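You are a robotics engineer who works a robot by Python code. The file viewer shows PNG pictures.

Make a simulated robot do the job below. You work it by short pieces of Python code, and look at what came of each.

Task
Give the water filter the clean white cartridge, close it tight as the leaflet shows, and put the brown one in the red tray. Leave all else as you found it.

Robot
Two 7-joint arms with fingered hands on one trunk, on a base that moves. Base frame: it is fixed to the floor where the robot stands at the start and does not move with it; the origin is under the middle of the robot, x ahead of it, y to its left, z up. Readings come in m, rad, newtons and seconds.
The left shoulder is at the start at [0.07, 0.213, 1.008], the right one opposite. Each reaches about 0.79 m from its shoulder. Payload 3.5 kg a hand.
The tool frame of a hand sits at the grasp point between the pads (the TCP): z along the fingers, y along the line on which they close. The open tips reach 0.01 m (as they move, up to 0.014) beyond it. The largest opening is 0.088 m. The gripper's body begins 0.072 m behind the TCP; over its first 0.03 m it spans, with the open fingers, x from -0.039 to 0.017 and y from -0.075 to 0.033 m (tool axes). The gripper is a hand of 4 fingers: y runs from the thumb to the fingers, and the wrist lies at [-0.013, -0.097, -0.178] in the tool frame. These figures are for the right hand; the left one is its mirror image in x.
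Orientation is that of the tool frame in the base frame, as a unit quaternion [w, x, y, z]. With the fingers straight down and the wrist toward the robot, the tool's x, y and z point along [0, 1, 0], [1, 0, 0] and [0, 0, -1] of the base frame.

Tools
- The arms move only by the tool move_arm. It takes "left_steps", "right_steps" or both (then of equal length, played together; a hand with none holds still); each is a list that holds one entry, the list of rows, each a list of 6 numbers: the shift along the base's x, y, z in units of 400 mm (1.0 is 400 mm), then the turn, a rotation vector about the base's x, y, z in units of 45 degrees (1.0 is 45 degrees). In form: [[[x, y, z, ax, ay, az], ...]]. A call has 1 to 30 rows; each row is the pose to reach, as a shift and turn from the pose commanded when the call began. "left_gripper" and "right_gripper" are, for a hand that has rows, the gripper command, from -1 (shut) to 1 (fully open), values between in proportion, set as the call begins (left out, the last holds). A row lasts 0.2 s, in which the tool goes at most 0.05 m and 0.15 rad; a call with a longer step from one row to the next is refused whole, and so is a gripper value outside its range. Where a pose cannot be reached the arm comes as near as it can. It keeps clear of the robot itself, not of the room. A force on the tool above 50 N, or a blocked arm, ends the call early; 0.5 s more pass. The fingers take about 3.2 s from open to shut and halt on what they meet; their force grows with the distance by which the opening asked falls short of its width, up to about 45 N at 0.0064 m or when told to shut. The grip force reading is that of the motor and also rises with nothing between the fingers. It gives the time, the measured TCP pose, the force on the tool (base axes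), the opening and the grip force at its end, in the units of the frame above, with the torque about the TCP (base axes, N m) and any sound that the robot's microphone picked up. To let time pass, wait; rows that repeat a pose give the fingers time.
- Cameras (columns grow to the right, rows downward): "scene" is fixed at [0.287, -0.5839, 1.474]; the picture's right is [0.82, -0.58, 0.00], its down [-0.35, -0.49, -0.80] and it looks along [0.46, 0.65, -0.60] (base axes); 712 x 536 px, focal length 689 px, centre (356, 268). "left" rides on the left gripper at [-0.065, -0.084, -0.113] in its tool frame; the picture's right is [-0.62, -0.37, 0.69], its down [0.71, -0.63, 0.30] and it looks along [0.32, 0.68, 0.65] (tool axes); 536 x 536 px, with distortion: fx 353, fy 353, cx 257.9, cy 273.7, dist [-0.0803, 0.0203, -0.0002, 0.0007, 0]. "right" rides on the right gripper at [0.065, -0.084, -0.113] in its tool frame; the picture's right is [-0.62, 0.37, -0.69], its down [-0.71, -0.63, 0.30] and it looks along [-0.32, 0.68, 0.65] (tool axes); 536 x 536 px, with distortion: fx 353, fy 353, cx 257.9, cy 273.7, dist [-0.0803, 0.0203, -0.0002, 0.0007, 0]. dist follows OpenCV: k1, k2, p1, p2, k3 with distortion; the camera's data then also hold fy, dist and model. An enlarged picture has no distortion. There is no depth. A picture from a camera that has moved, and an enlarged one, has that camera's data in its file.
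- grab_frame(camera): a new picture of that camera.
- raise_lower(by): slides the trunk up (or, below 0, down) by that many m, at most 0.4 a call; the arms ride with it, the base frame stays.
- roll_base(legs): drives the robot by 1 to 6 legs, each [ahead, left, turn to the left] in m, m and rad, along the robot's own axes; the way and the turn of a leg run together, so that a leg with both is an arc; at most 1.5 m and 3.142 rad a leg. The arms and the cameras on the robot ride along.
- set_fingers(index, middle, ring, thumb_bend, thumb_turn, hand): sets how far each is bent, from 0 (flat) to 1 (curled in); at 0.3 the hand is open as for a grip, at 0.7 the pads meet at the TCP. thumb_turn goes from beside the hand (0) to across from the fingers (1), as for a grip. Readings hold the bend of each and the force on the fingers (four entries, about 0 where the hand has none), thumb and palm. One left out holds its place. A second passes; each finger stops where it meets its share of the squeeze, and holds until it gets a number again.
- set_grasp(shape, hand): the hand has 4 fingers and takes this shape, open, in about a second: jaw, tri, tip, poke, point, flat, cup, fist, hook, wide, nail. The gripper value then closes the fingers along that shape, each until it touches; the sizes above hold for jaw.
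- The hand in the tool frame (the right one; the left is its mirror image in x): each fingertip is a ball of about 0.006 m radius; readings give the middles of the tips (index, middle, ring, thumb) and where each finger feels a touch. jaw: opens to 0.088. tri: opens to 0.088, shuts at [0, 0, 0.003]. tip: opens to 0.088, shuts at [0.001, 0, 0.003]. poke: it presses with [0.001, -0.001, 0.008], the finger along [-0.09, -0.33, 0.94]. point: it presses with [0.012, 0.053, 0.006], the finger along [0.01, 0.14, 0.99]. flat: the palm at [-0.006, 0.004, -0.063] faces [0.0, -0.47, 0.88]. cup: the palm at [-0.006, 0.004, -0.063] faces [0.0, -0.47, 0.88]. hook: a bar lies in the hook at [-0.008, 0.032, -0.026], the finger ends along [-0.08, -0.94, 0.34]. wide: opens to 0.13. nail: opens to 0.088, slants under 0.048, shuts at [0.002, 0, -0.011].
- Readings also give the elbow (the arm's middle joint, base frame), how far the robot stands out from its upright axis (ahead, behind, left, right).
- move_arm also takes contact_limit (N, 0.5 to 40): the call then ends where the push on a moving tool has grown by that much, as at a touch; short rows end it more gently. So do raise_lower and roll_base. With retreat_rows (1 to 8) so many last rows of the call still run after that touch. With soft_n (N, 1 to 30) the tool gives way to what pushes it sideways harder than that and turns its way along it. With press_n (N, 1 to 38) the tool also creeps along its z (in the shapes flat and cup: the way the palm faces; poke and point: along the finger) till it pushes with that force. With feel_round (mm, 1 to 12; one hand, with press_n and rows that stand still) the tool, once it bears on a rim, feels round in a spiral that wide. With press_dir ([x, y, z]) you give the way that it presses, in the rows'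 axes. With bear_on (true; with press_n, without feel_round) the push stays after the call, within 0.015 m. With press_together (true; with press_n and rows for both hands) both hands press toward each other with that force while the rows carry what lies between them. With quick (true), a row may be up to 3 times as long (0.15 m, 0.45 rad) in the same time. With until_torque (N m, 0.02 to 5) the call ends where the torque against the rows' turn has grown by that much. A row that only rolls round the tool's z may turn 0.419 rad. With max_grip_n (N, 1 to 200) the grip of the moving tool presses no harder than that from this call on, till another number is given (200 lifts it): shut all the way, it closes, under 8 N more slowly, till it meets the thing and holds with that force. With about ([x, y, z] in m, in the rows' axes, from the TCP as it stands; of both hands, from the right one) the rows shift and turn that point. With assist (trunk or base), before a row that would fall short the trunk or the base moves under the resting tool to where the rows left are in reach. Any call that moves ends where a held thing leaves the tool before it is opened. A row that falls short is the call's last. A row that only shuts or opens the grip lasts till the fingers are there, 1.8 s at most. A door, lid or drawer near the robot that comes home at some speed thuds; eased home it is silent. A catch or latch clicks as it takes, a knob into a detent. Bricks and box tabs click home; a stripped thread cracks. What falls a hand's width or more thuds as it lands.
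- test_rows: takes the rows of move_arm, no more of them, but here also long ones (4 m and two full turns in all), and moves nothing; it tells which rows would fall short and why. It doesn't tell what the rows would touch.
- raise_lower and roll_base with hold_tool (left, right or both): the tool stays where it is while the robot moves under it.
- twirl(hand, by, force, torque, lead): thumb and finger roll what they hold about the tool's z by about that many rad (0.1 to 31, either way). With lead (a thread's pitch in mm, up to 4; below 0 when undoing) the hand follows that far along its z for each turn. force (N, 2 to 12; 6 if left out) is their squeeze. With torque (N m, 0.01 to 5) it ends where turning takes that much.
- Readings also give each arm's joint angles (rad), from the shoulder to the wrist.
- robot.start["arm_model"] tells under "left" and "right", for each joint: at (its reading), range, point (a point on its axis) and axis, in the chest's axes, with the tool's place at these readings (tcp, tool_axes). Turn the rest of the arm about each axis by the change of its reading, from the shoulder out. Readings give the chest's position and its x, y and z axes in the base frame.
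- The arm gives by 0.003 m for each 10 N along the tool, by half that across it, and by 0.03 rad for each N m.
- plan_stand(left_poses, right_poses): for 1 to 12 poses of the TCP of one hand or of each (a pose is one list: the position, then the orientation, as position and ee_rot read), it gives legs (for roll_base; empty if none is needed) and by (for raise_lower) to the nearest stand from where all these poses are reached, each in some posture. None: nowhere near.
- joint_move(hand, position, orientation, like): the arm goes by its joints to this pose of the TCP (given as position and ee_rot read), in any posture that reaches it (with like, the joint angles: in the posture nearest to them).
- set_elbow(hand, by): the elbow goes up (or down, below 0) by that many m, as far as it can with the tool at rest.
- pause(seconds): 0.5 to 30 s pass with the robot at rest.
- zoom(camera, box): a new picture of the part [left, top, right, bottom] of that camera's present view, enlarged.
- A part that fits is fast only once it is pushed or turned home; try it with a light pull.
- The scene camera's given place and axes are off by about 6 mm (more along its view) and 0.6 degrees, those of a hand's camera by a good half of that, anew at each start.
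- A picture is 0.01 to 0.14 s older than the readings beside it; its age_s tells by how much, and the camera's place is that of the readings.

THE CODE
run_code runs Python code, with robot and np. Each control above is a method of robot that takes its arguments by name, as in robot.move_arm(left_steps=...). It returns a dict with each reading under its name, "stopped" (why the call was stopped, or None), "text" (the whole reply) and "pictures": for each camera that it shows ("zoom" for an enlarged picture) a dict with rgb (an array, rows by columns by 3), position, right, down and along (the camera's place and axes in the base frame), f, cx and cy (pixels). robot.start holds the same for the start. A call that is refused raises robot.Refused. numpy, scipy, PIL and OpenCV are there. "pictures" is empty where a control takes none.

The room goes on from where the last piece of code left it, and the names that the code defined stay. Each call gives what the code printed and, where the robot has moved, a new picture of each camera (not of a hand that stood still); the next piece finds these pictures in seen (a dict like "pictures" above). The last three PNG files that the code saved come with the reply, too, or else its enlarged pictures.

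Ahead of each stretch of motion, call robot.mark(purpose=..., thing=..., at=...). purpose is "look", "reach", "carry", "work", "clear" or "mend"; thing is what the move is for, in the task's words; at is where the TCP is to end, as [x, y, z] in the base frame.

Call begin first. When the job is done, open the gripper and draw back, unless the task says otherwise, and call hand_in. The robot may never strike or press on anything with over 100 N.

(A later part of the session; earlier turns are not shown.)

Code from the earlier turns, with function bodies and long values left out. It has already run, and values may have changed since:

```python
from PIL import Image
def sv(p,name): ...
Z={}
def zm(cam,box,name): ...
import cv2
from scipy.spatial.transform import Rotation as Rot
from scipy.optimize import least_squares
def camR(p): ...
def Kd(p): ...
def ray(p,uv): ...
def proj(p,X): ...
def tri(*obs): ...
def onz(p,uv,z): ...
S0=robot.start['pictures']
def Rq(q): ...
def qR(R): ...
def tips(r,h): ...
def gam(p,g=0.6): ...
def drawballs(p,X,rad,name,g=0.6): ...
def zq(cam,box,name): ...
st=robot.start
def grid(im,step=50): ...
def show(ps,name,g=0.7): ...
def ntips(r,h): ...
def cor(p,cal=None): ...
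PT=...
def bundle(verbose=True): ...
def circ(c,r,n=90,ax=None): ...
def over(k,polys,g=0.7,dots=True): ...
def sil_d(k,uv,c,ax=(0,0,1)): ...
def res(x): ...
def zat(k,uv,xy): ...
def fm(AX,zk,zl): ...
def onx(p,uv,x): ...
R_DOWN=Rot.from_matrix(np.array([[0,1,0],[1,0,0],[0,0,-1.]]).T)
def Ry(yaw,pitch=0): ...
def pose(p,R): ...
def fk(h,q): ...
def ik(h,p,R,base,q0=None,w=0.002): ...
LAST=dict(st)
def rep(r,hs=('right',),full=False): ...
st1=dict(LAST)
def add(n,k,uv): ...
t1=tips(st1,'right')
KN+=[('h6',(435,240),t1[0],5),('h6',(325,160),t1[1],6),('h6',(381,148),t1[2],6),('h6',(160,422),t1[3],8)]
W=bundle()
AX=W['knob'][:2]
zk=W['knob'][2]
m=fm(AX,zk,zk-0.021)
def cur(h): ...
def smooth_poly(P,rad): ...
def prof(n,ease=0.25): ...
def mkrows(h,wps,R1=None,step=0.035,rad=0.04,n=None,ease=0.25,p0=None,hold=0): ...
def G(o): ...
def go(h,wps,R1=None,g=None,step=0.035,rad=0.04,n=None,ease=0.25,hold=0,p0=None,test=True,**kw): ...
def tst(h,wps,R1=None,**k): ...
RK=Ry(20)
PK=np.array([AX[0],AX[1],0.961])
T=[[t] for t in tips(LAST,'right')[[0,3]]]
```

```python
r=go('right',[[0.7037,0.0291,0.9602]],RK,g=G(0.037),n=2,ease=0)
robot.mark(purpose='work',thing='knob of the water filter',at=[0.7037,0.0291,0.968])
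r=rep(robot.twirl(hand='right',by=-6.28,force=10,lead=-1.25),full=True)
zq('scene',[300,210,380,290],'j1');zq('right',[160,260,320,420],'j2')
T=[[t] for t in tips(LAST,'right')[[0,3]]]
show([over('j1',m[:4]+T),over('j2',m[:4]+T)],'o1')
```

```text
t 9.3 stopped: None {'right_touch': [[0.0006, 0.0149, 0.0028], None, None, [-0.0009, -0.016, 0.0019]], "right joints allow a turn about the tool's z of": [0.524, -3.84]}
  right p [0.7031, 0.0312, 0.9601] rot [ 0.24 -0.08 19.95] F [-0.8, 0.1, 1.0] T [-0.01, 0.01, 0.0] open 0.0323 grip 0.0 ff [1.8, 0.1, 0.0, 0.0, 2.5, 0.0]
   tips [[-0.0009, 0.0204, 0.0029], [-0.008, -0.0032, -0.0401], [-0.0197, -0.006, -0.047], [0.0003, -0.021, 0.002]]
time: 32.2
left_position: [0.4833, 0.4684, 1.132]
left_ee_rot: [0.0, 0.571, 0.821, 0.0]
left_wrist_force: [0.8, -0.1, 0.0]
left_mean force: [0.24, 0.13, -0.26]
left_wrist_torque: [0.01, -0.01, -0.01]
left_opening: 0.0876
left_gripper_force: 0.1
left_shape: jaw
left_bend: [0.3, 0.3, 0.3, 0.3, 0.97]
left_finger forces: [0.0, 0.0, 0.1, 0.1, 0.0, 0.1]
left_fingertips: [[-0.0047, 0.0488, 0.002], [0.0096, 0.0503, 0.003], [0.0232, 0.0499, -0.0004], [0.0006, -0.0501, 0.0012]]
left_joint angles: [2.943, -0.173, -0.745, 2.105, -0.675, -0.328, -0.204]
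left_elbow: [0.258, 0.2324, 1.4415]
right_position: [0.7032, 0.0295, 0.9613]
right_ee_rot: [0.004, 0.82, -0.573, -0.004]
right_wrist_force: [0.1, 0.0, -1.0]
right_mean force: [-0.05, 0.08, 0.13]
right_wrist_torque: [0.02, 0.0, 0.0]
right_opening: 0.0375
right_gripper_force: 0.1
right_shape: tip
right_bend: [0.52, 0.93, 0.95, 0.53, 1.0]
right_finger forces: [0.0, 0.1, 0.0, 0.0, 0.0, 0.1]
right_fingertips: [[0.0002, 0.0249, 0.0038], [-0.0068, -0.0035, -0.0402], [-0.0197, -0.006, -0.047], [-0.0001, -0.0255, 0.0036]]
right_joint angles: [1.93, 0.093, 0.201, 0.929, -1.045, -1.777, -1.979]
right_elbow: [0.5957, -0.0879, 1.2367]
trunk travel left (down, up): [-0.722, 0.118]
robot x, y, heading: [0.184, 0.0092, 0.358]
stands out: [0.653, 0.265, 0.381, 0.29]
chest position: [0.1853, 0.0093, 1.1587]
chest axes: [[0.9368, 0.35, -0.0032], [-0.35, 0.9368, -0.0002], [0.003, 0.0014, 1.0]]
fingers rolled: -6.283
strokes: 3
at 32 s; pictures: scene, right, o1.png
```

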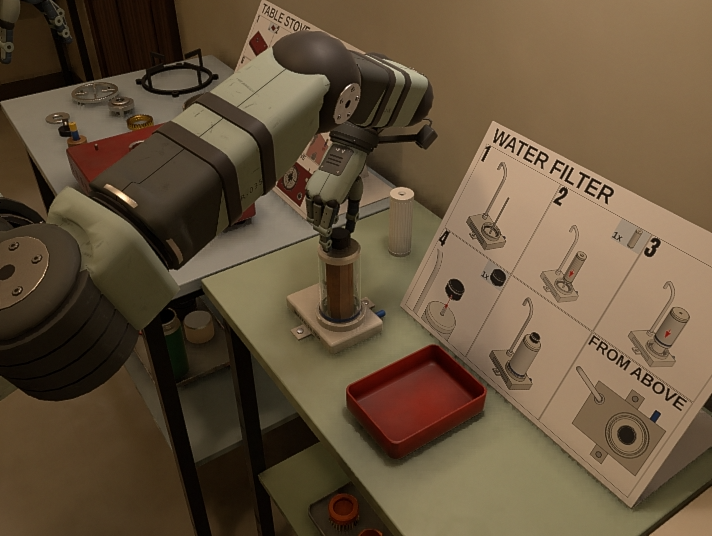

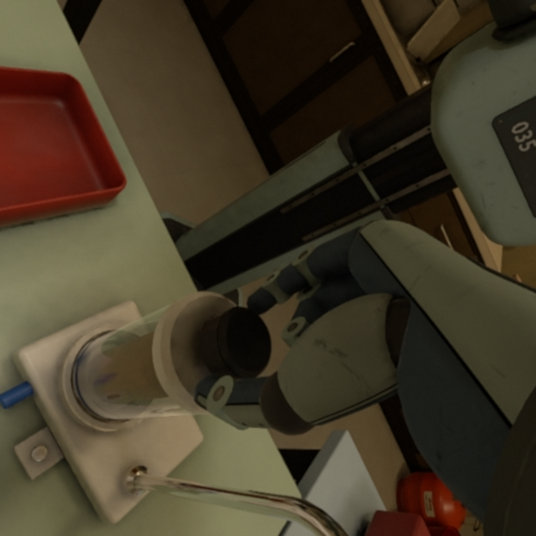

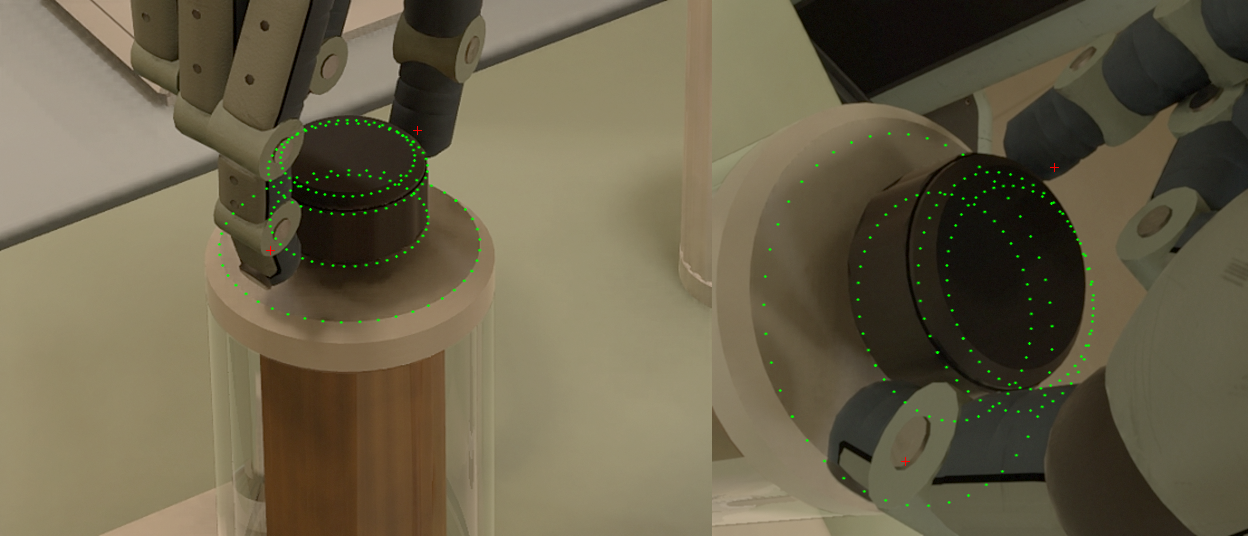

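```python
zq('scene',[300,210,380,290],'j3');zq('right',[160,260,320,420],'j4')
print({k:v for k,v in Z['j2'].items() if k!='rgb'});print({k:v for k,v in Z['j4'].items() if k!='rgb'})
m2=fm(AX,zk+0.001,zk-0.021)
show([over('j3',m2[:4]+T),over('j4',m2[:4]+T)],'o1')
def edge_top(k,x0=335,x1=360,y0=60,y1=135):
    a=np.asarray(Z[k]['rgb'])[y0:y1,x0:x1].astype(float).mean((1,2)); d=np.clip(-np.diff(a),0,None); i=d.argmax(); w=d[max(i-3,0):i+4]; return y0+(np.arange(max(i-3,0),max(i-3,0)+len(w))@w)/w.sum()+.5
print(edge_top('b1'),edge_top('j3'),proj(cor('b1'),[[*AX,zk],[*AX,zk+.001]]))
now=robot.grab_frame(camera='scene')['pictures']['scene']
d=np.abs(np.asarray(now['rgb']).astype(int)-np.asarray(S0['scene']['rgb']).astype(int)).astype('uint8')
Image.fromarray(np.clip(d.astype(int)*3,0,255).astype('uint8')).save('o2.png')
```

```text
{'position': array([ 0.8056, -0.0054,  1.0728]), 'right': array([-0.553 ,  0.4556,  0.6976]), 'down': array([ 0.3428,  0.8875, -0.3079]), 'along': array([-0.7594,  0.0689, -0.6471]), 'f': 1160.5, 'cx': 328.6, 'cy': 45.2, 'age_s': 0.027, 'cam': 'right'}
{'position': array([ 0.8056, -0.0054,  1.0728]), 'right': array([-0.553 ,  0.4556,  0.6976]), 'down': array([ 0.3428,  0.8875, -0.3079]), 'along': array([-0.7594,  0.0689, -0.6471]), 'f': 1160.5, 'cx': 328.6, 'cy': 45.2, 'age_s': 0.027, 'cam': 'right'}
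119.61204188481676 114.80453197797544 [[347.216  157.3027]
 [347.1188 153.1106]]
at 32 s; pictures: o1.png, o2.png
```

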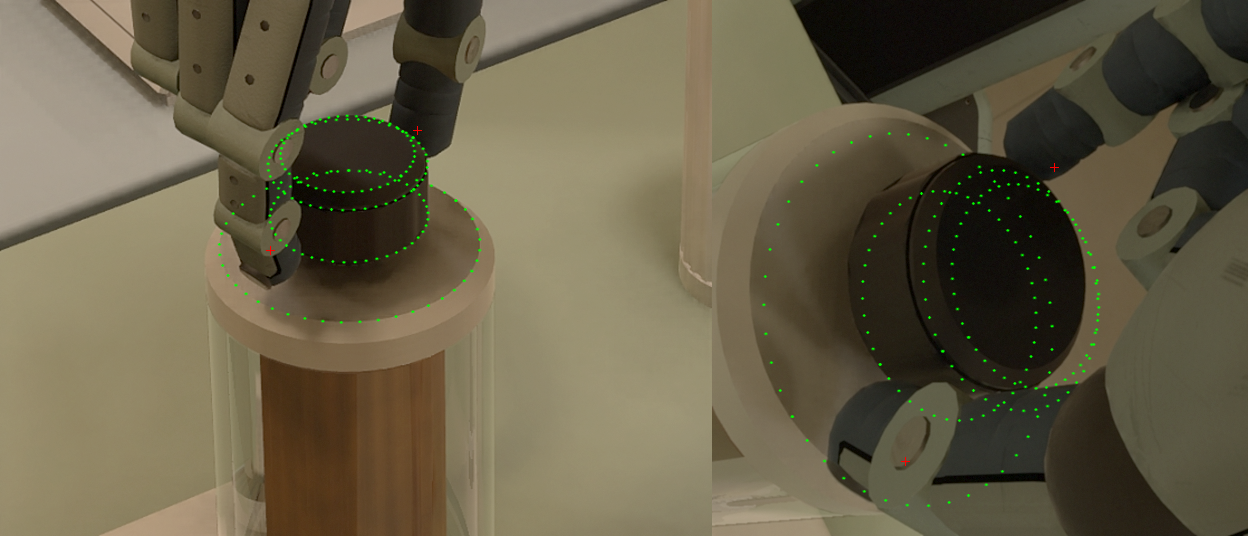

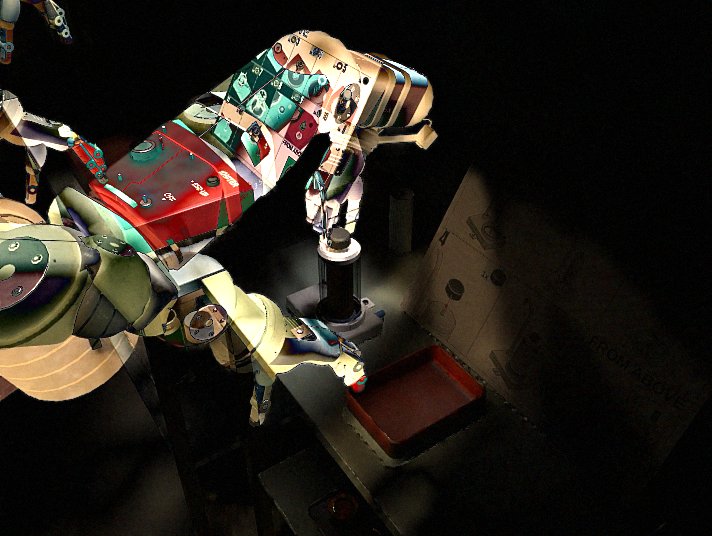

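```python
nr=robot.grab_frame(camera='right')['pictures']['right']
a=cv2.cvtColor(gam(S0['right'],.5),cv2.COLOR_RGB2GRAY);b=cv2.cvtColor(gam(nr,.5),cv2.COLOR_RGB2GRAY)
Image.fromarray(cv2.resize(np.dstack([a,b,b]),None,fx=2,fy=2,interpolation=cv2.INTER_CUBIC)).save('o1.png')
p,R=cur('right'); print(R.inv().apply(nr['position']-p), R.inv().apply(camR(nr)))
print(Rq(st['right_ee_rot']).inv().apply(S0['right']['position']-st['right_position']), Rq(st['right_ee_rot']).inv().apply(camR(S0['right'])))
zq('right',[0,320,216,536],'j5')
rs=onz(cor('b2'),(538,188),W['fscrew'][2]); print(rs)
show([over('j5',[[rs],[W['pipe']],m[-1]])],'o2')
```

```text
[ 0.0678 -0.0829 -0.1126] [[-0.6193  0.3704 -0.6923]
 [-0.7149 -0.6304  0.3023]
 [-0.3245  0.6822  0.6554]]
[ 0.0637 -0.085  -0.1124] [[-0.6204  0.3662 -0.6936]
 [-0.7141 -0.6294  0.3063]
 [-0.3243  0.6853  0.652 ]]
[0.7615 0.0468 0.8071]
at 32 s; pictures: o1.png, o2.png
```

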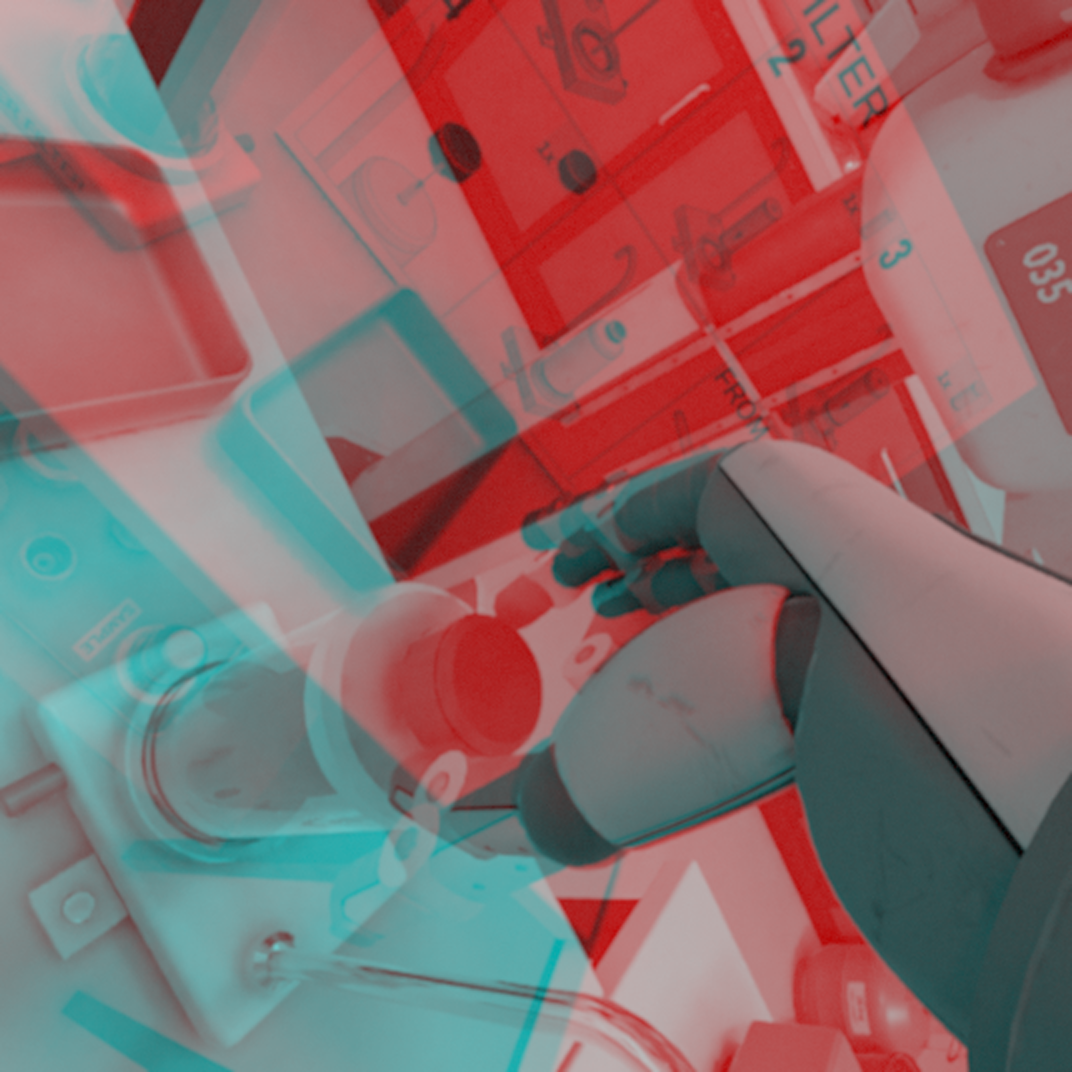

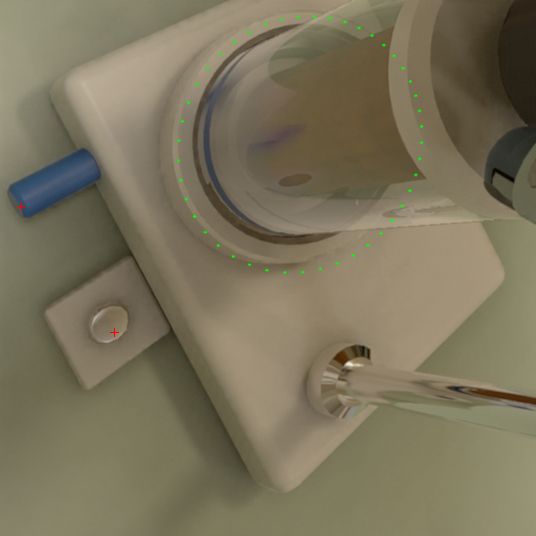

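```python
CT={'right':np.array([0.065,-0.084,-0.113]),'left':np.array([-0.065,-0.084,-0.113])}
for k,h,pp,q in [('right0','right',st['right_position'],st['right_ee_rot']),('h1','right',st1['right_position'],st1['right_ee_rot']),('i2','right',[0.7031, 0.0276, 0.962],qR(Rot.from_rotvec(np.radians([-0.16,0.16,19.95]))*R_DOWN)),('j4','right',LAST['right_position'],LAST['right_ee_rot']),('left0','left',st['left_position'],st['left_ee_rot']),('h5','left',st1['left_position'],st1['left_ee_rot'])]:
    print(k,Z[k]['position']-(np.array(pp)+Rq(q).apply(CT[h])))
# knob top now from the two opposite hand views and the scene view
print(tri((cor('j4'),(1013-712,268)),(cor('j3'),(348,152.5))))
print(tri((cor('i2'),(1000-712,260)),(cor('b1'),(348,157))))
```

```text
right0 [-0.001  -0.0013 -0.0006]
h1 [ 0.0005  0.0008 -0.0009]
i2 [-0.0006 -0.0014 -0.0004]
j4 [-0.0001 -0.003  -0.0004]
left0 [-0.0006  0.0003 -0.0001]
h5 [ 0.0006 -0.0005 -0.0002]
(array([0.7039, 0.0271, 0.9664]), [0.0013, 0.0013])
(array([0.7029, 0.0282, 0.9655]), [0.0007, 0.0007])
at 32 s; pictures: none, as the robot has not moved
```

```python
robot.mark(purpose='work',thing='knob of the water filter',at=[0.7037,0.0291,0.968])
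r=rep(robot.twirl(hand='right',by=-12.5,force=10,lead=-1.2))
print(r['text'][-300:])
zq('scene',[300,210,380,290],'k1');zq('right',[160,260,320,420],'k2')
print('rise mm',(edge_top('b1')-edge_top('k1'))/4.19)
show([Z['k1'],Z['k2']],'o1')
```

```text
t 86.2 stopped: None {'left_mean force': [0.0, -0.22, -0.06], 'right_mean force': [0.38, -0.19, 0.4], 'fingers rolled': -12.497, 'strokes': 5}
  right p [0.7035, 0.0279, 0.9632] rot [  -1.28    0.12 -163.32] F [0.3, 0.5, 0.4] T [0.02, 0.01, 0.02] open 0.0354 grip 0.1 ff [0.0, 0.1, 0.1, 0.0, 0.0, 0.1]
   tips [[0.001, 0.0237, 0.0035], [-0.0074, -0.0018, -0.0426], [-0.0205, -0.0056, -0.0484], [0.0003, -0.0246, 0.0024]]
1.2334]
trunk travel left (down, up): [-0.724, 0.116]
robot x, y, heading: [0.184, 0.0092, 0.358]
stands out: [0.655, 0.265, 0.381, 0.297]
chest position: [0.1849, 0.0094, 1.1616]
chest axes: [[0.9368, 0.35, -0.0033], [-0.35, 0.9368, -0.0002], [0.003, 0.0013, 1.0]]
fingers rolled: -12.497
strokes: 5
rise mm 3.078349956626622
at 86 s; pictures: scene, right, o1.png
```

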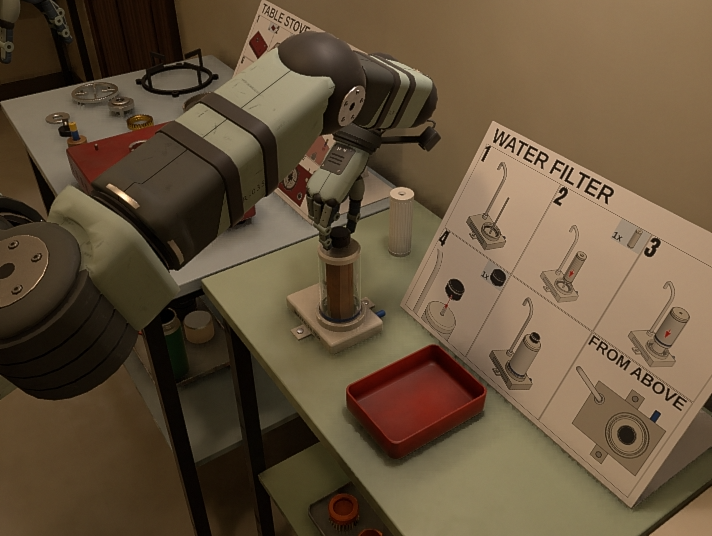

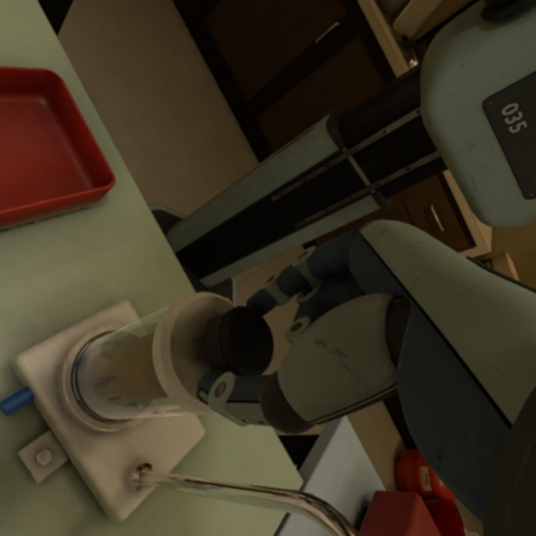

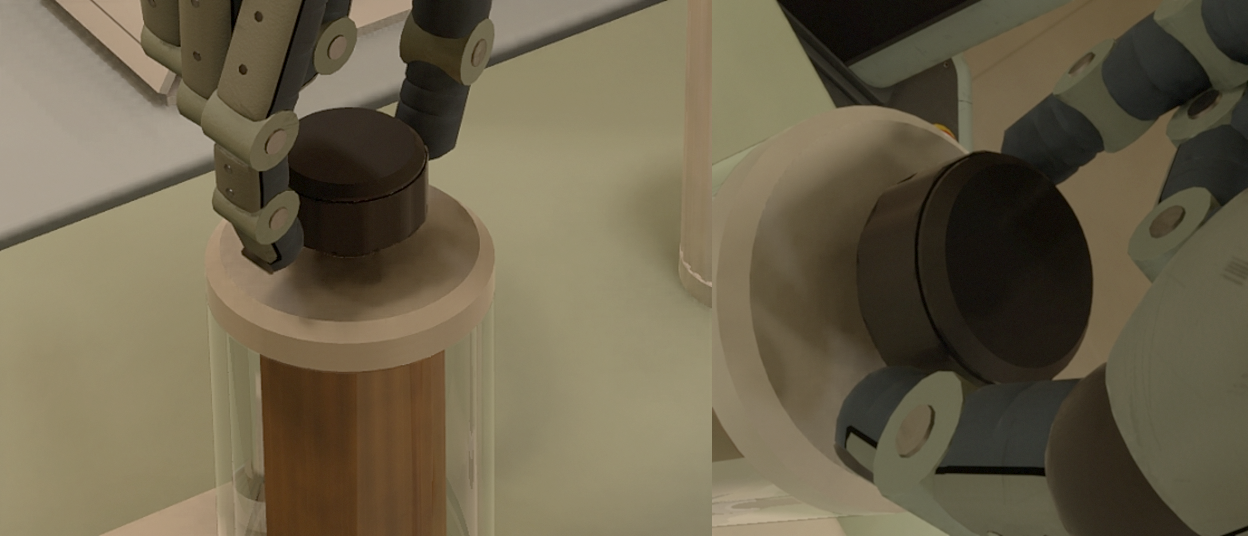

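```python
robot.mark(purpose='work',thing='knob of the water filter',at=[0.7037,0.0289,0.968])
r=rep(robot.twirl(hand='right',by=-31,force=10,lead=-1.0))
print(r['text'][-300:])
zq('scene',[300,210,380,290],'l1');zq('right',[160,260,320,420],'l2')
print('rise mm',(edge_top('b1')-edge_top('l1'))/4.19)
show([Z['l1'],Z['l2']],'o1')
```

```text
t 114.0 stopped: it has come off its thread and is still held {'right_touch': [[-0.0004, 0.0154, 0.0033], None, None, [0.0006, -0.0145, 0.0021]], 'fingers rolled': -6.632, 'strokes': 3}
  right p [0.7048, 0.0283, 0.9693] rot [  -0.96   -0.11 -143.08] F [-1.5, -0.4, -0.9] T [0.01, 0.01, 0.0] open 0.0258 grip 10.1 ff [9.8, 0.0, 0.0, 0.0, 8.9, 0.0]
   tips [[0.0001, 0.0197, 0.0037], [-0.0066, -0.0024, -0.0489], [-0.0211, -0.0039, -0.0553], [0.0001, -0.0204, 0.0017]]

robot x, y, heading: [0.184, 0.0092, 0.358]
stands out: [0.645, 0.265, 0.381, 0.266]
chest position: [0.1858, 0.0093, 1.1613]
chest axes: [[0.9368, 0.35, -0.0032], [-0.35, 0.9368, -0.0002], [0.003, 0.0013, 1.0]]
fingers rolled: -6.632
strokes: 3
stopped: it has come off its thread and is still held
rise mm 5.095075354658775
at 114 s; pictures: scene, right, o1.png
```

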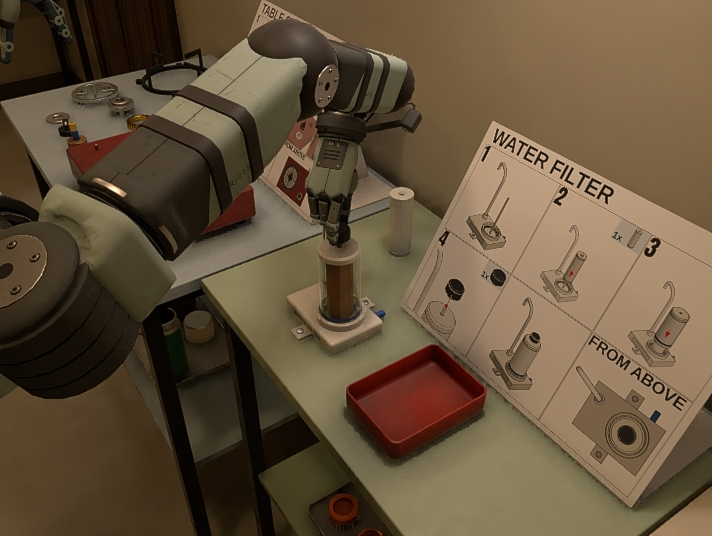

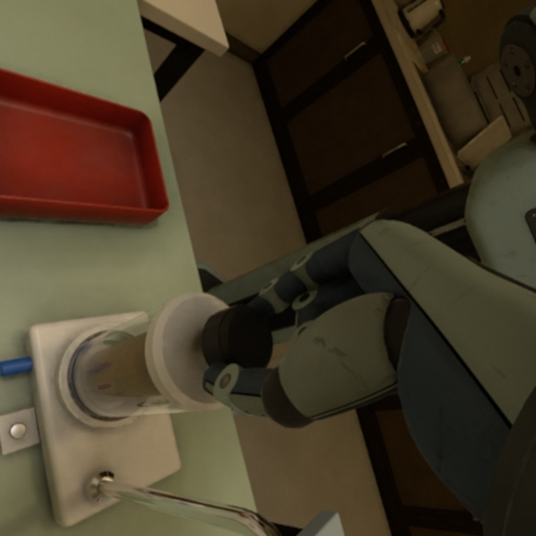

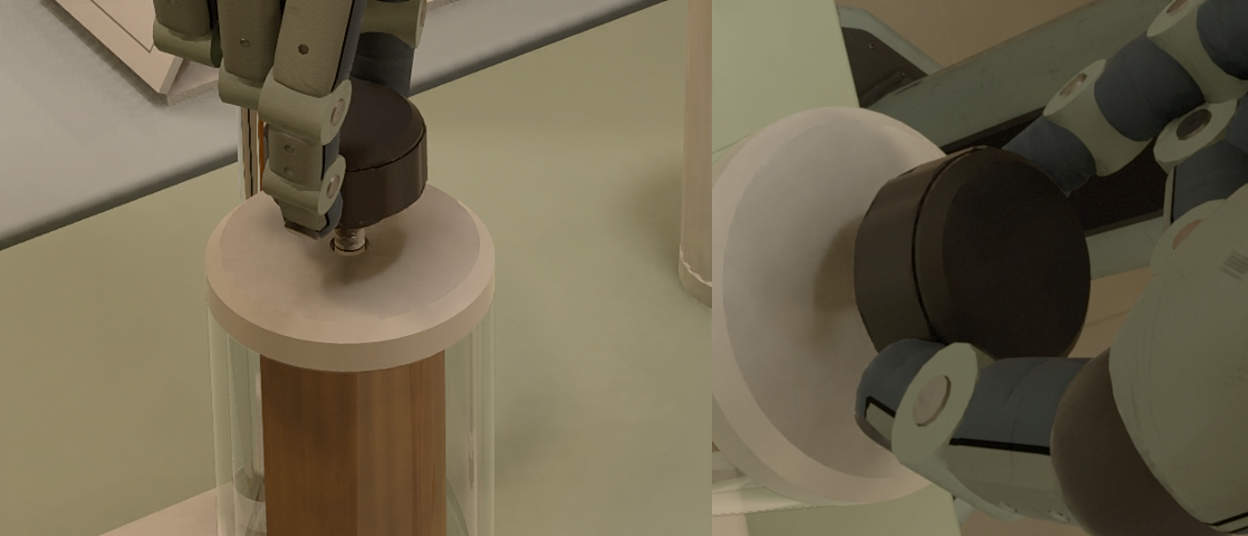

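```python
def polypos(P,u,rad=0.04):
    Q=smooth_poly(P,rad); sl=np.r_[0,np.cumsum(np.linalg.norm(np.diff(Q,axis=0),axis=1))]
    return np.array([[np.interp(x*sl[-1],sl,Q[:,k]) for k in range(3)] for x in u])
def rows_from(p0,Ps,RV): return [[float(v) for v in np.r_[(p-p0)/0.4,rv/(np.pi/4)]] for p,rv in zip(Ps,RV)]
def chk(rows):
    a=np.vstack([np.zeros(6),rows]); d=np.diff(a,axis=0); print('n',len(rows),'max step',np.linalg.norm(d[:,:3],axis=1).max()*.4,'max turn',np.linalg.norm(d[:,3:],axis=1).max()*np.pi/4)
pr0=np.array([0.7038,0.0287,0.969]); KS=np.array([0.69,-0.28])
n=30
v=np.r_[0.005,0.008,0.011,0.013,np.ones(22)*0.0165,0.015,0.012,0.009,0.005]; u=np.cumsum(v)/v.sum()
Pr=polypos([pr0,pr0+[0,0,.05],[*KS,0.99],[*KS,0.87]],u,[0.025,0.09])
w=np.r_[0.15,0.45,0.8,np.ones(24),0.8,0.5,0.2]; yw=np.cumsum(w)/w.sum()*np.radians(-207)
rowsR=rows_from(pr0,Pr,np.outer(yw,[0,0,1])); chk(rowsR)
pl0=np.array([0.4833,0.4683,1.132]); RL=Ry(-20)
PH=np.array([*AX,0.930])-0.0045*RL.apply([1,0,0])
ul=np.r_[np.zeros(6),prof(24)]
Pl=polypos([pl0,PH+[0,0,0.17],PH+[0,0,.085]],ul,0.07)
rowsL=rows_from(pl0,Pl,np.outer(ul,[0,0,np.radians(-40.4)])); chk(rowsL)
print(np.c_[Pr,np.degrees(yw)+217,Pl].round(3))
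print(robot.test_rows(right_steps=[rowsR],left_steps=[rowsL])['text'])
```

```text
n 30 max step 0.01644413634210295 max turn 0.1343060056367386
n 30 max step 0.03077787555171926 max turn 0.039013999509722064
[[  0.704   0.029   0.974 215.846   0.483   0.468   1.132]
 [  0.704   0.029   0.982 212.383   0.483   0.468   1.132]
 [  0.704   0.029   0.993 206.227   0.483   0.468   1.132]
 [  0.704   0.027   1.006 198.532   0.483   0.468   1.132]
 [  0.703   0.015   1.016 190.836   0.483   0.468   1.132]
 [  0.702  -0.001   1.016 183.141   0.483   0.468   1.132]
 [  0.702  -0.018   1.015 175.446   0.485   0.465   1.132]
 [  0.701  -0.034   1.013 167.751   0.488   0.458   1.131]
 [  0.7    -0.05    1.012 160.056   0.494   0.447   1.13 ]
 [  0.7    -0.067   1.01  152.361   0.502   0.431   1.129]
 [  0.699  -0.083   1.008 144.665   0.512   0.41    1.128]
 [  0.698  -0.1     1.007 136.97    0.525   0.385   1.126]
 [  0.697  -0.116   1.005 129.275   0.538   0.357   1.124]
 [  0.697  -0.132   1.004 121.58    0.552   0.33    1.122]
 [  0.696  -0.149   1.002 113.885   0.565   0.302   1.12 ]
 [  0.695  -0.165   1.001 106.19    0.579   0.274   1.118]
 [  0.694  -0.181   0.999  98.494   0.593   0.247   1.116]
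 [  0.694  -0.198   0.997  90.799   0.606   0.219   1.114]
 [  0.693  -0.214   0.994  83.104   0.62    0.192   1.112]
 [  0.692  -0.229   0.989  75.409   0.633   0.164   1.11 ]
 [  0.692  -0.244   0.981  67.714   0.647   0.137   1.108]
 [  0.691  -0.256   0.971  60.019   0.66    0.109   1.106]
 [  0.691  -0.266   0.958  52.323   0.674   0.082   1.104]
 [  0.69   -0.273   0.943  44.628   0.687   0.055   1.096]
 [  0.69   -0.278   0.927  36.933   0.697   0.036   1.078]
 [  0.69   -0.28    0.911  29.238   0.701   0.028   1.057]
 [  0.69   -0.28    0.896  21.543   0.702   0.025   1.039]
 [  0.69   -0.28    0.884  15.387   0.702   0.025   1.026]
 [  0.69   -0.28    0.875  11.539   0.702   0.025   1.019]
 [  0.69   -0.28    0.87   10.      0.702   0.025   1.015]]
left hand would fall short: row 13, 14, 15, 16, 17, 18, 19, 20, 21, 22, 23, 24, 25, 26, 27, 28, 29, 30 (row 13: the arm would meet the robot's body; short by 0.031 m and 0.035 rad; another posture of the arm reaches the last pose; with assist the robot looks for a place from which the rows are in reach)
left fingertips at the last pose, as now bent (base frame): [[0.747, 0.003, 1.015], [0.752, 0.016, 1.014], [0.757, 0.029, 1.017], [0.655, 0.041, 1.016]]
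right fingertips at the last pose, as now bent (base frame): [[0.709, -0.277, 0.867], [0.689, -0.287, 0.919], [0.689, -0.301, 0.925], [0.67, -0.283, 0.868]]
at 114 s; pictures: scene
```

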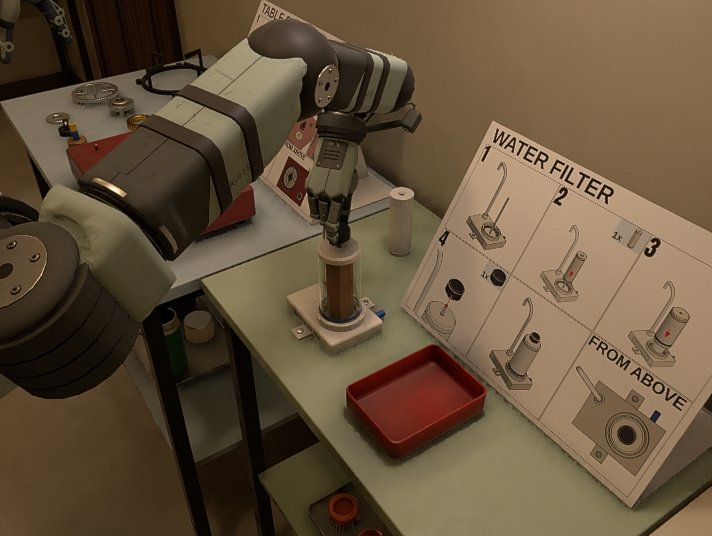

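```python
for name,via,lead,yaw in [('A',[0.62,0.40,1.08],0,-20),('B',[0.66,0.34,1.06],0,-20),('C',[0.60,0.25,1.10],0,-35),('D',[0.66,0.36,1.06],0,-40)]:
    RLx=Ry(yaw); ul=prof(30,0.3)
    Pl=polypos([pl0,via,PH+[0,0,0.15],PH+[0,0,.085]],ul,[0.1,0.06])
    ur=np.r_[prof(14),np.ones(16)]
    rl=rows_from(pl0,Pl,np.outer(ur,[0,0,np.radians(yaw-20.4)]))
    print(name,robot.test_rows(right_steps=[rowsR],left_steps=[rl])['text'].split('\n')[0])
print(robot.test_rows(right_steps=[rowsR])['text'].split('\n')[0])
```

```text
A left hand would fall short: row 25 (row 25: the arm would meet the robot's body; short by 0.008 m and 0.0 rad; another posture of the arm reaches the last pose; with assist the robot looks for a place from which the rows are in reach)
B left hand would fall short: row 24 (row 24: the arm would meet the robot's body; short by 0.008 m and 0.0 rad; another posture of the arm reaches the last pose; with assist the robot looks for a place from which the rows are in reach)
C every row is in reach
D every row is in reach
every row is in reach
at 114 s; pictures: scene
```

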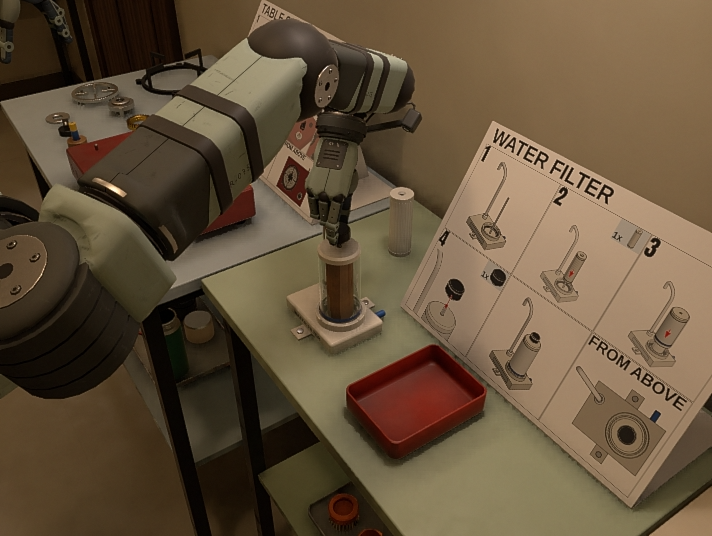

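```python
robot.mark(purpose='carry',thing='knob of the water filter',at=[0.69,-0.28,0.816])
r=rep(robot.move_arm(right_steps=[rowsR]))
print(r['right_joint angles'],r['right_elbow'])
CMD={'right':(np.array([*KS,0.87]),Ry(10)),'left':(pl0,Ry(20.4))}
def box(cam,X,half):
    p=cor(dict(robot.grab_frame(camera=cam)['pictures'][cam],cam=cam)); u,v=proj(p,X)[0]; H,Wd=p['rgb'].shape[:2]
    u=np.clip(u,half,Wd-half); v=np.clip(v,half,H-half); return [u-half,v-half,u+half,v+half]
zq('scene',box('scene',[*KS,0.86],45),'m1');zq('right',[160,260,320,420],'m2');zq('scene',[300,210,380,290],'m3')
show([Z['m1'],Z['m2']],'o1');show([over('m3',[[np.r_[AX,z]] for z in (0.9444,0.955,0.96)])],'o2')
```

```text
t 121.0 stopped: None {'right_touch': [[0.0004, 0.0281, -0.0006], None, None, [-0.0063, -0.0026, -0.001]], "right joints allow a turn about the tool's z of": [4.363, -3.491]}
  right p [0.6909, -0.2799, 0.8696] rot [ 0.   -0.49  9.98] F [-0.3, 0.1, -0.1] T [0.0, 0.02, 0.04] open 0.0277 grip 45.2 ff [31.0, 0.0, 0.0, 0.0, 30.9, 0.0]
   tips [[0.0013, 0.0305, 0.0004], [-0.0066, -0.0024, -0.0489], [-0.0211, -0.0039, -0.0553], [-0.0071, -0.006, -0.0025]]
[2.539, 0.675, -0.723, 2.161, -0.456, 0.361, -0.824] [0.5235, -0.306, 1.3293]
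at 121 s; pictures: scene, right, o1.png, o2.png
```

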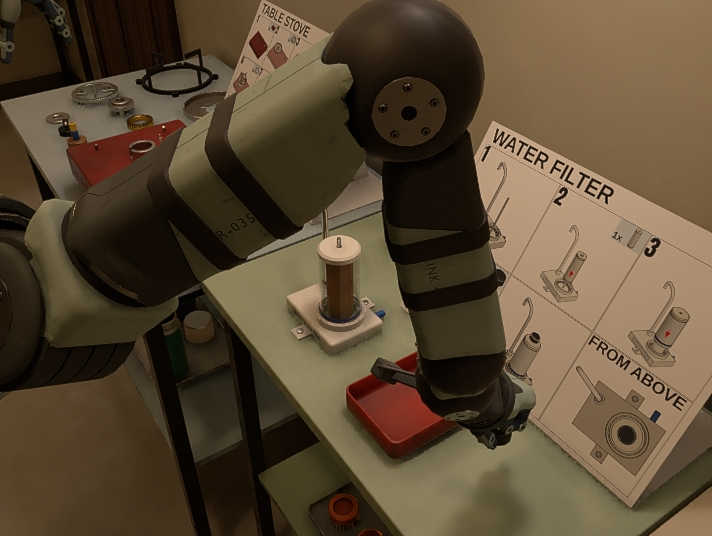

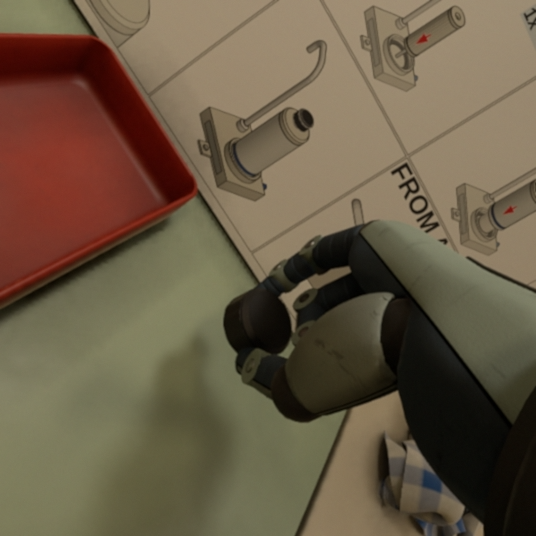

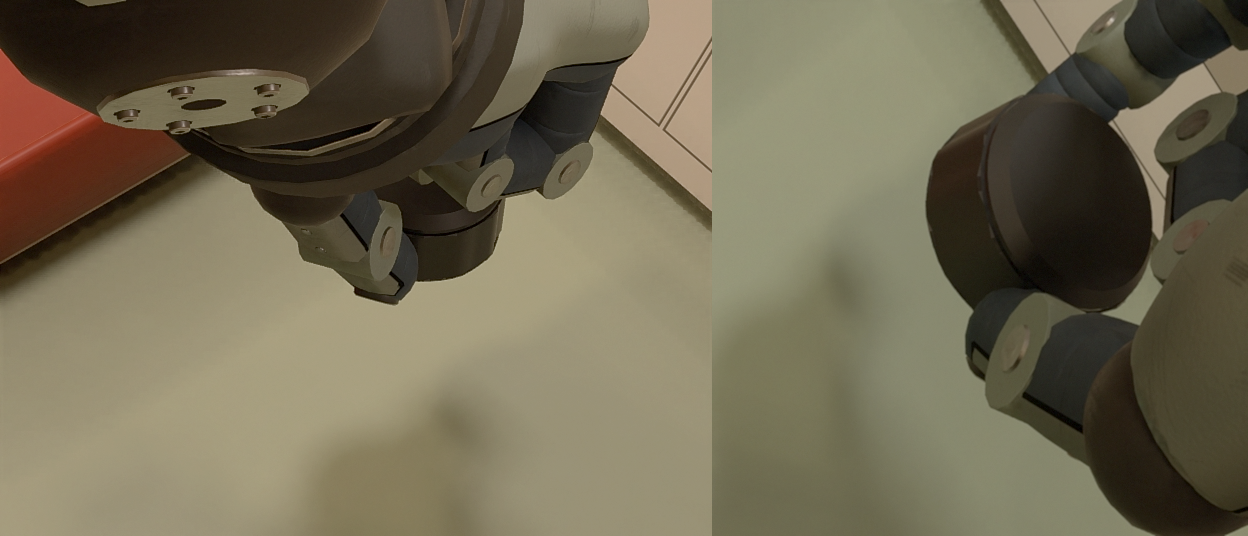

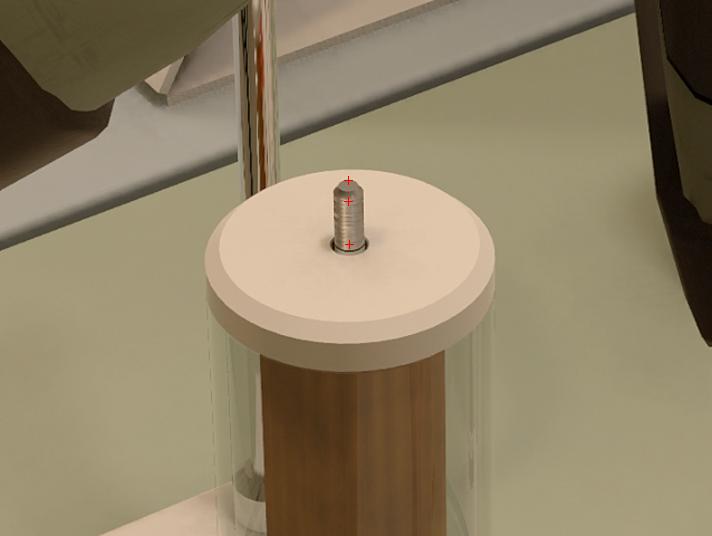

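```python
from scipy.spatial import ConvexHull
def dist_poly(uv,poly):
    a=poly[:-1];b=poly[1:];ab=b-a;t=np.clip(((uv-a)*ab).sum(1)/((ab*ab).sum(1)+1e-12),0,1);c=a+t[:,None]*ab;d=np.linalg.norm(uv-c,axis=1);i=d.argmin()
    cen=poly.mean(0); return d[i]*np.sign((uv-c[i])@(c[i]-cen))
def body(x,prof_):
    ax=np.array([x[3],x[4],1.]);ax/=np.linalg.norm(ax); return [circ(np.array(x[:3])-d*ax,r_,120,ax) for d,r_ in prof_]
def fitbody(x0,prof_,obs,prior=None):
    C={k:cor(k) for k,_,_ in obs}
    def res(x):
        B=body(x,prof_); out=[]
        for k,which,pts in obs:
            if which=='sil' or isinstance(which,(list,tuple)):
                uv=proj(C[k],np.vstack(B if which=='sil' else [B[i] for i in which])); hv=ConvexHull(uv).vertices; poly=uv[np.r_[hv,hv[0]]]
            else: poly=proj(C[k],B[which])
            out+=[dist_poly(np.array(q,float),poly) for q in pts]
        if prior is not None: out+=list((x-np.array(x0))/np.array(prior))
        return np.array(out)
    s_=least_squares(res,x0,x_scale=[.001,.001,.001,.02,.02],diff_step=None); print('fit',s_.x[:3],'tilt deg',np.degrees(s_.x[3:]),'rms',np.sqrt((s_.fun**2).mean()).round(2)); return s_.x
KP=[(0,0.0132),(0.0025,0.0157),(0.015,0.0157),(0.021,0.007)]
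p,R=cur('right'); x0=np.r_[p+R.apply([-0.003,0.0125,-0.009]),0,0]
obs=[('m2','sil',[(214,200),(225,155),(250,125),(290,105),(340,92),(390,112),(422,160),(439,225),(425,280),(230,262),(255,298)]),
     ('m2',0,[(286,170),(303,122),(305,232),(340,272)]),
     ('m1','sil',[(503,215),(500,242),(485,263),(460,277),(430,281)])]
xk=fitbody(x0,KP,obs); print(x0)
show([over('m1',body(xk,KP)),over('m2',body(xk,KP))],'o1')
```

```text
fit [ 0.703  -0.2791  0.879 ] tilt deg [-2.9634  7.4555] rms 2.69
[ 0.7037 -0.2807  0.8787  0.      0.    ]
at 121 s; pictures: o1.png
```

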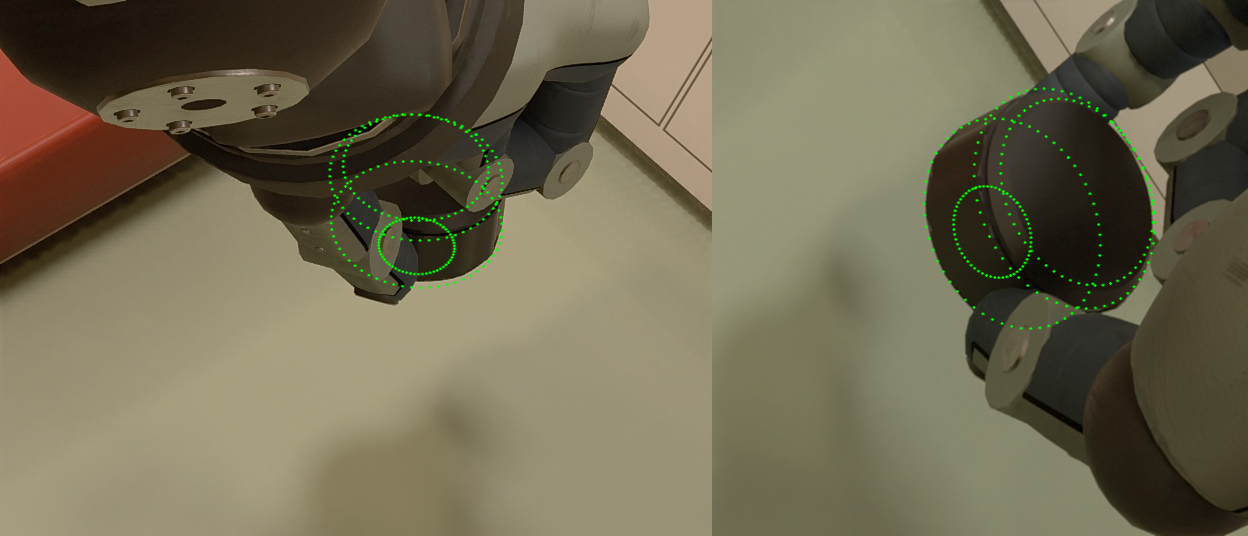

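```python
xk2=fitbody(x0,KP,obs[:2],prior=[.002,.002,.002,1,1])
def mv(h,wps,R1=None,g=None,step=0.035,rad=0.04,n=None,ease=0.25,hold=0,dry=False,**kw):
    """move from the tracked commanded pose"""
    p0,R0=CMD[h]; R1=R0 if R1 is None else R1
    rv=(R1*R0.inv()).as_rotvec(); Q=smooth_poly([p0]+list(wps),rad); L=np.linalg.norm(np.diff(Q,axis=0),axis=1).sum()
    if n is None:
        n=1
        while n<30-hold and (np.diff(np.r_[0,prof(n,ease)]).max()*L>step or np.diff(np.r_[0,prof(n,ease)]).max()*np.linalg.norm(rv)>0.12): n+=1
    u=np.r_[prof(n,ease),np.ones(hold)]
    Ps=polypos([p0]+list(wps),u,rad) if L>1e-9 else np.tile(p0,(len(u),1))
    rows=rows_from(p0,Ps,np.outer(u,rv)); a={h+'_steps':[rows]}
    if dry=='rows': return rows
    if dry: chk(rows); print(robot.test_rows(**a)['text']); return rows
    if g is not None: a[h+'_gripper']=g
    r=rep(robot.move_arm(**a,**kw),(h,))
    CMD[h]=(np.array(wps[-1],float),R1)
    if r['stopped'] or 'press_n' in kw or 'soft_n' in kw:
        pm=cur(h)[0]
        if 'soft_n' in kw or 'feel_round' in kw: CMD[h]=(pm,R1)
        else:
            Qd=polypos([p0]+list(wps),np.linspace(0,1,400),rad) if L>1e-9 else np.array([p0]); q=Qd[np.linalg.norm(Qd-pm,axis=1).argmin()].copy()
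            if 'press_n' in kw: q[2]=pm[2]
            CMD[h]=(q,R1)
    print('   cmd',CMD[h][0]); return r
r=mv('right',[[*KS,0.821]],step=0.018,max_grip_n=10)
r=mv('right',[[*KS,0.808]],step=0.002,ease=0,contact_limit=2.5)
zq('scene',box('scene',[*KS,0.82],45),'m1');zq('right',[160,260,320,420],'m2')
show([Z['m1'],Z['m2']],'o1')
```

```text
fit [ 0.7053 -0.2803  0.8763] tilt deg [-4.3676  6.8306] rms 1.27
t 122.3 stopped: None {'right_touch': [[-0.0003, 0.0135, 0.0024], None, None, [0.0003, -0.0166, 0.003]], "right joints allow a turn about the tool's z of": [4.363, -3.491]}
  right p [0.6891, -0.2788, 0.8207] rot [ 0.   -0.49  9.98] F [0.3, 0.1, 0.1] T [-0.01, 0.04, -0.01] open 0.0232 grip 10.9 ff [11.8, 0.1, 0.0, 0.1, 11.9, 0.1]
   tips [[-0.0005, 0.0169, 0.0032], [-0.0072, -0.001, -0.0501], [-0.0214, -0.0032, -0.055], [-0.0001, -0.0208, 0.0033]]
   cmd [ 0.69  -0.28   0.821]
t 123.9 stopped: stopped in row 6 (right hand): the force on the tool changed by as much as was asked; the commanded pose now lies on the row's line, as far along as the tool got {'right_touch': [[-0.0001, 0.0139, 0.0032], None, None, [0.0006, -0.0159, 0.0031]], "right joints allow a turn about the tool's z of": [4.363, -3.491], 'stopped in row 6 (right hand)': "the force on the tool changed by as much as was asked; the commanded pose now lies on the row's line, as far along as the tool got"}
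  right p [0.6892, -0.2803, 0.8145] rot [ 0.   -0.49  9.98] F [0.5, 0.6, 1.5] T [0.03, -0.01, -0.02] open 0.0236 grip 10.1 ff [10.5, 0.0, 0.0, 0.0, 10.6, 0.1]
   tips [[0.0002, 0.0182, 0.0031], [-0.0064, -0.0021, -0.0488], [-0.0214, -0.0032, -0.055], [0.001, -0.02, 0.003]]
   cmd [ 0.69   -0.28    0.8145]
at 124 s; pictures: scene, right, o1.png
```

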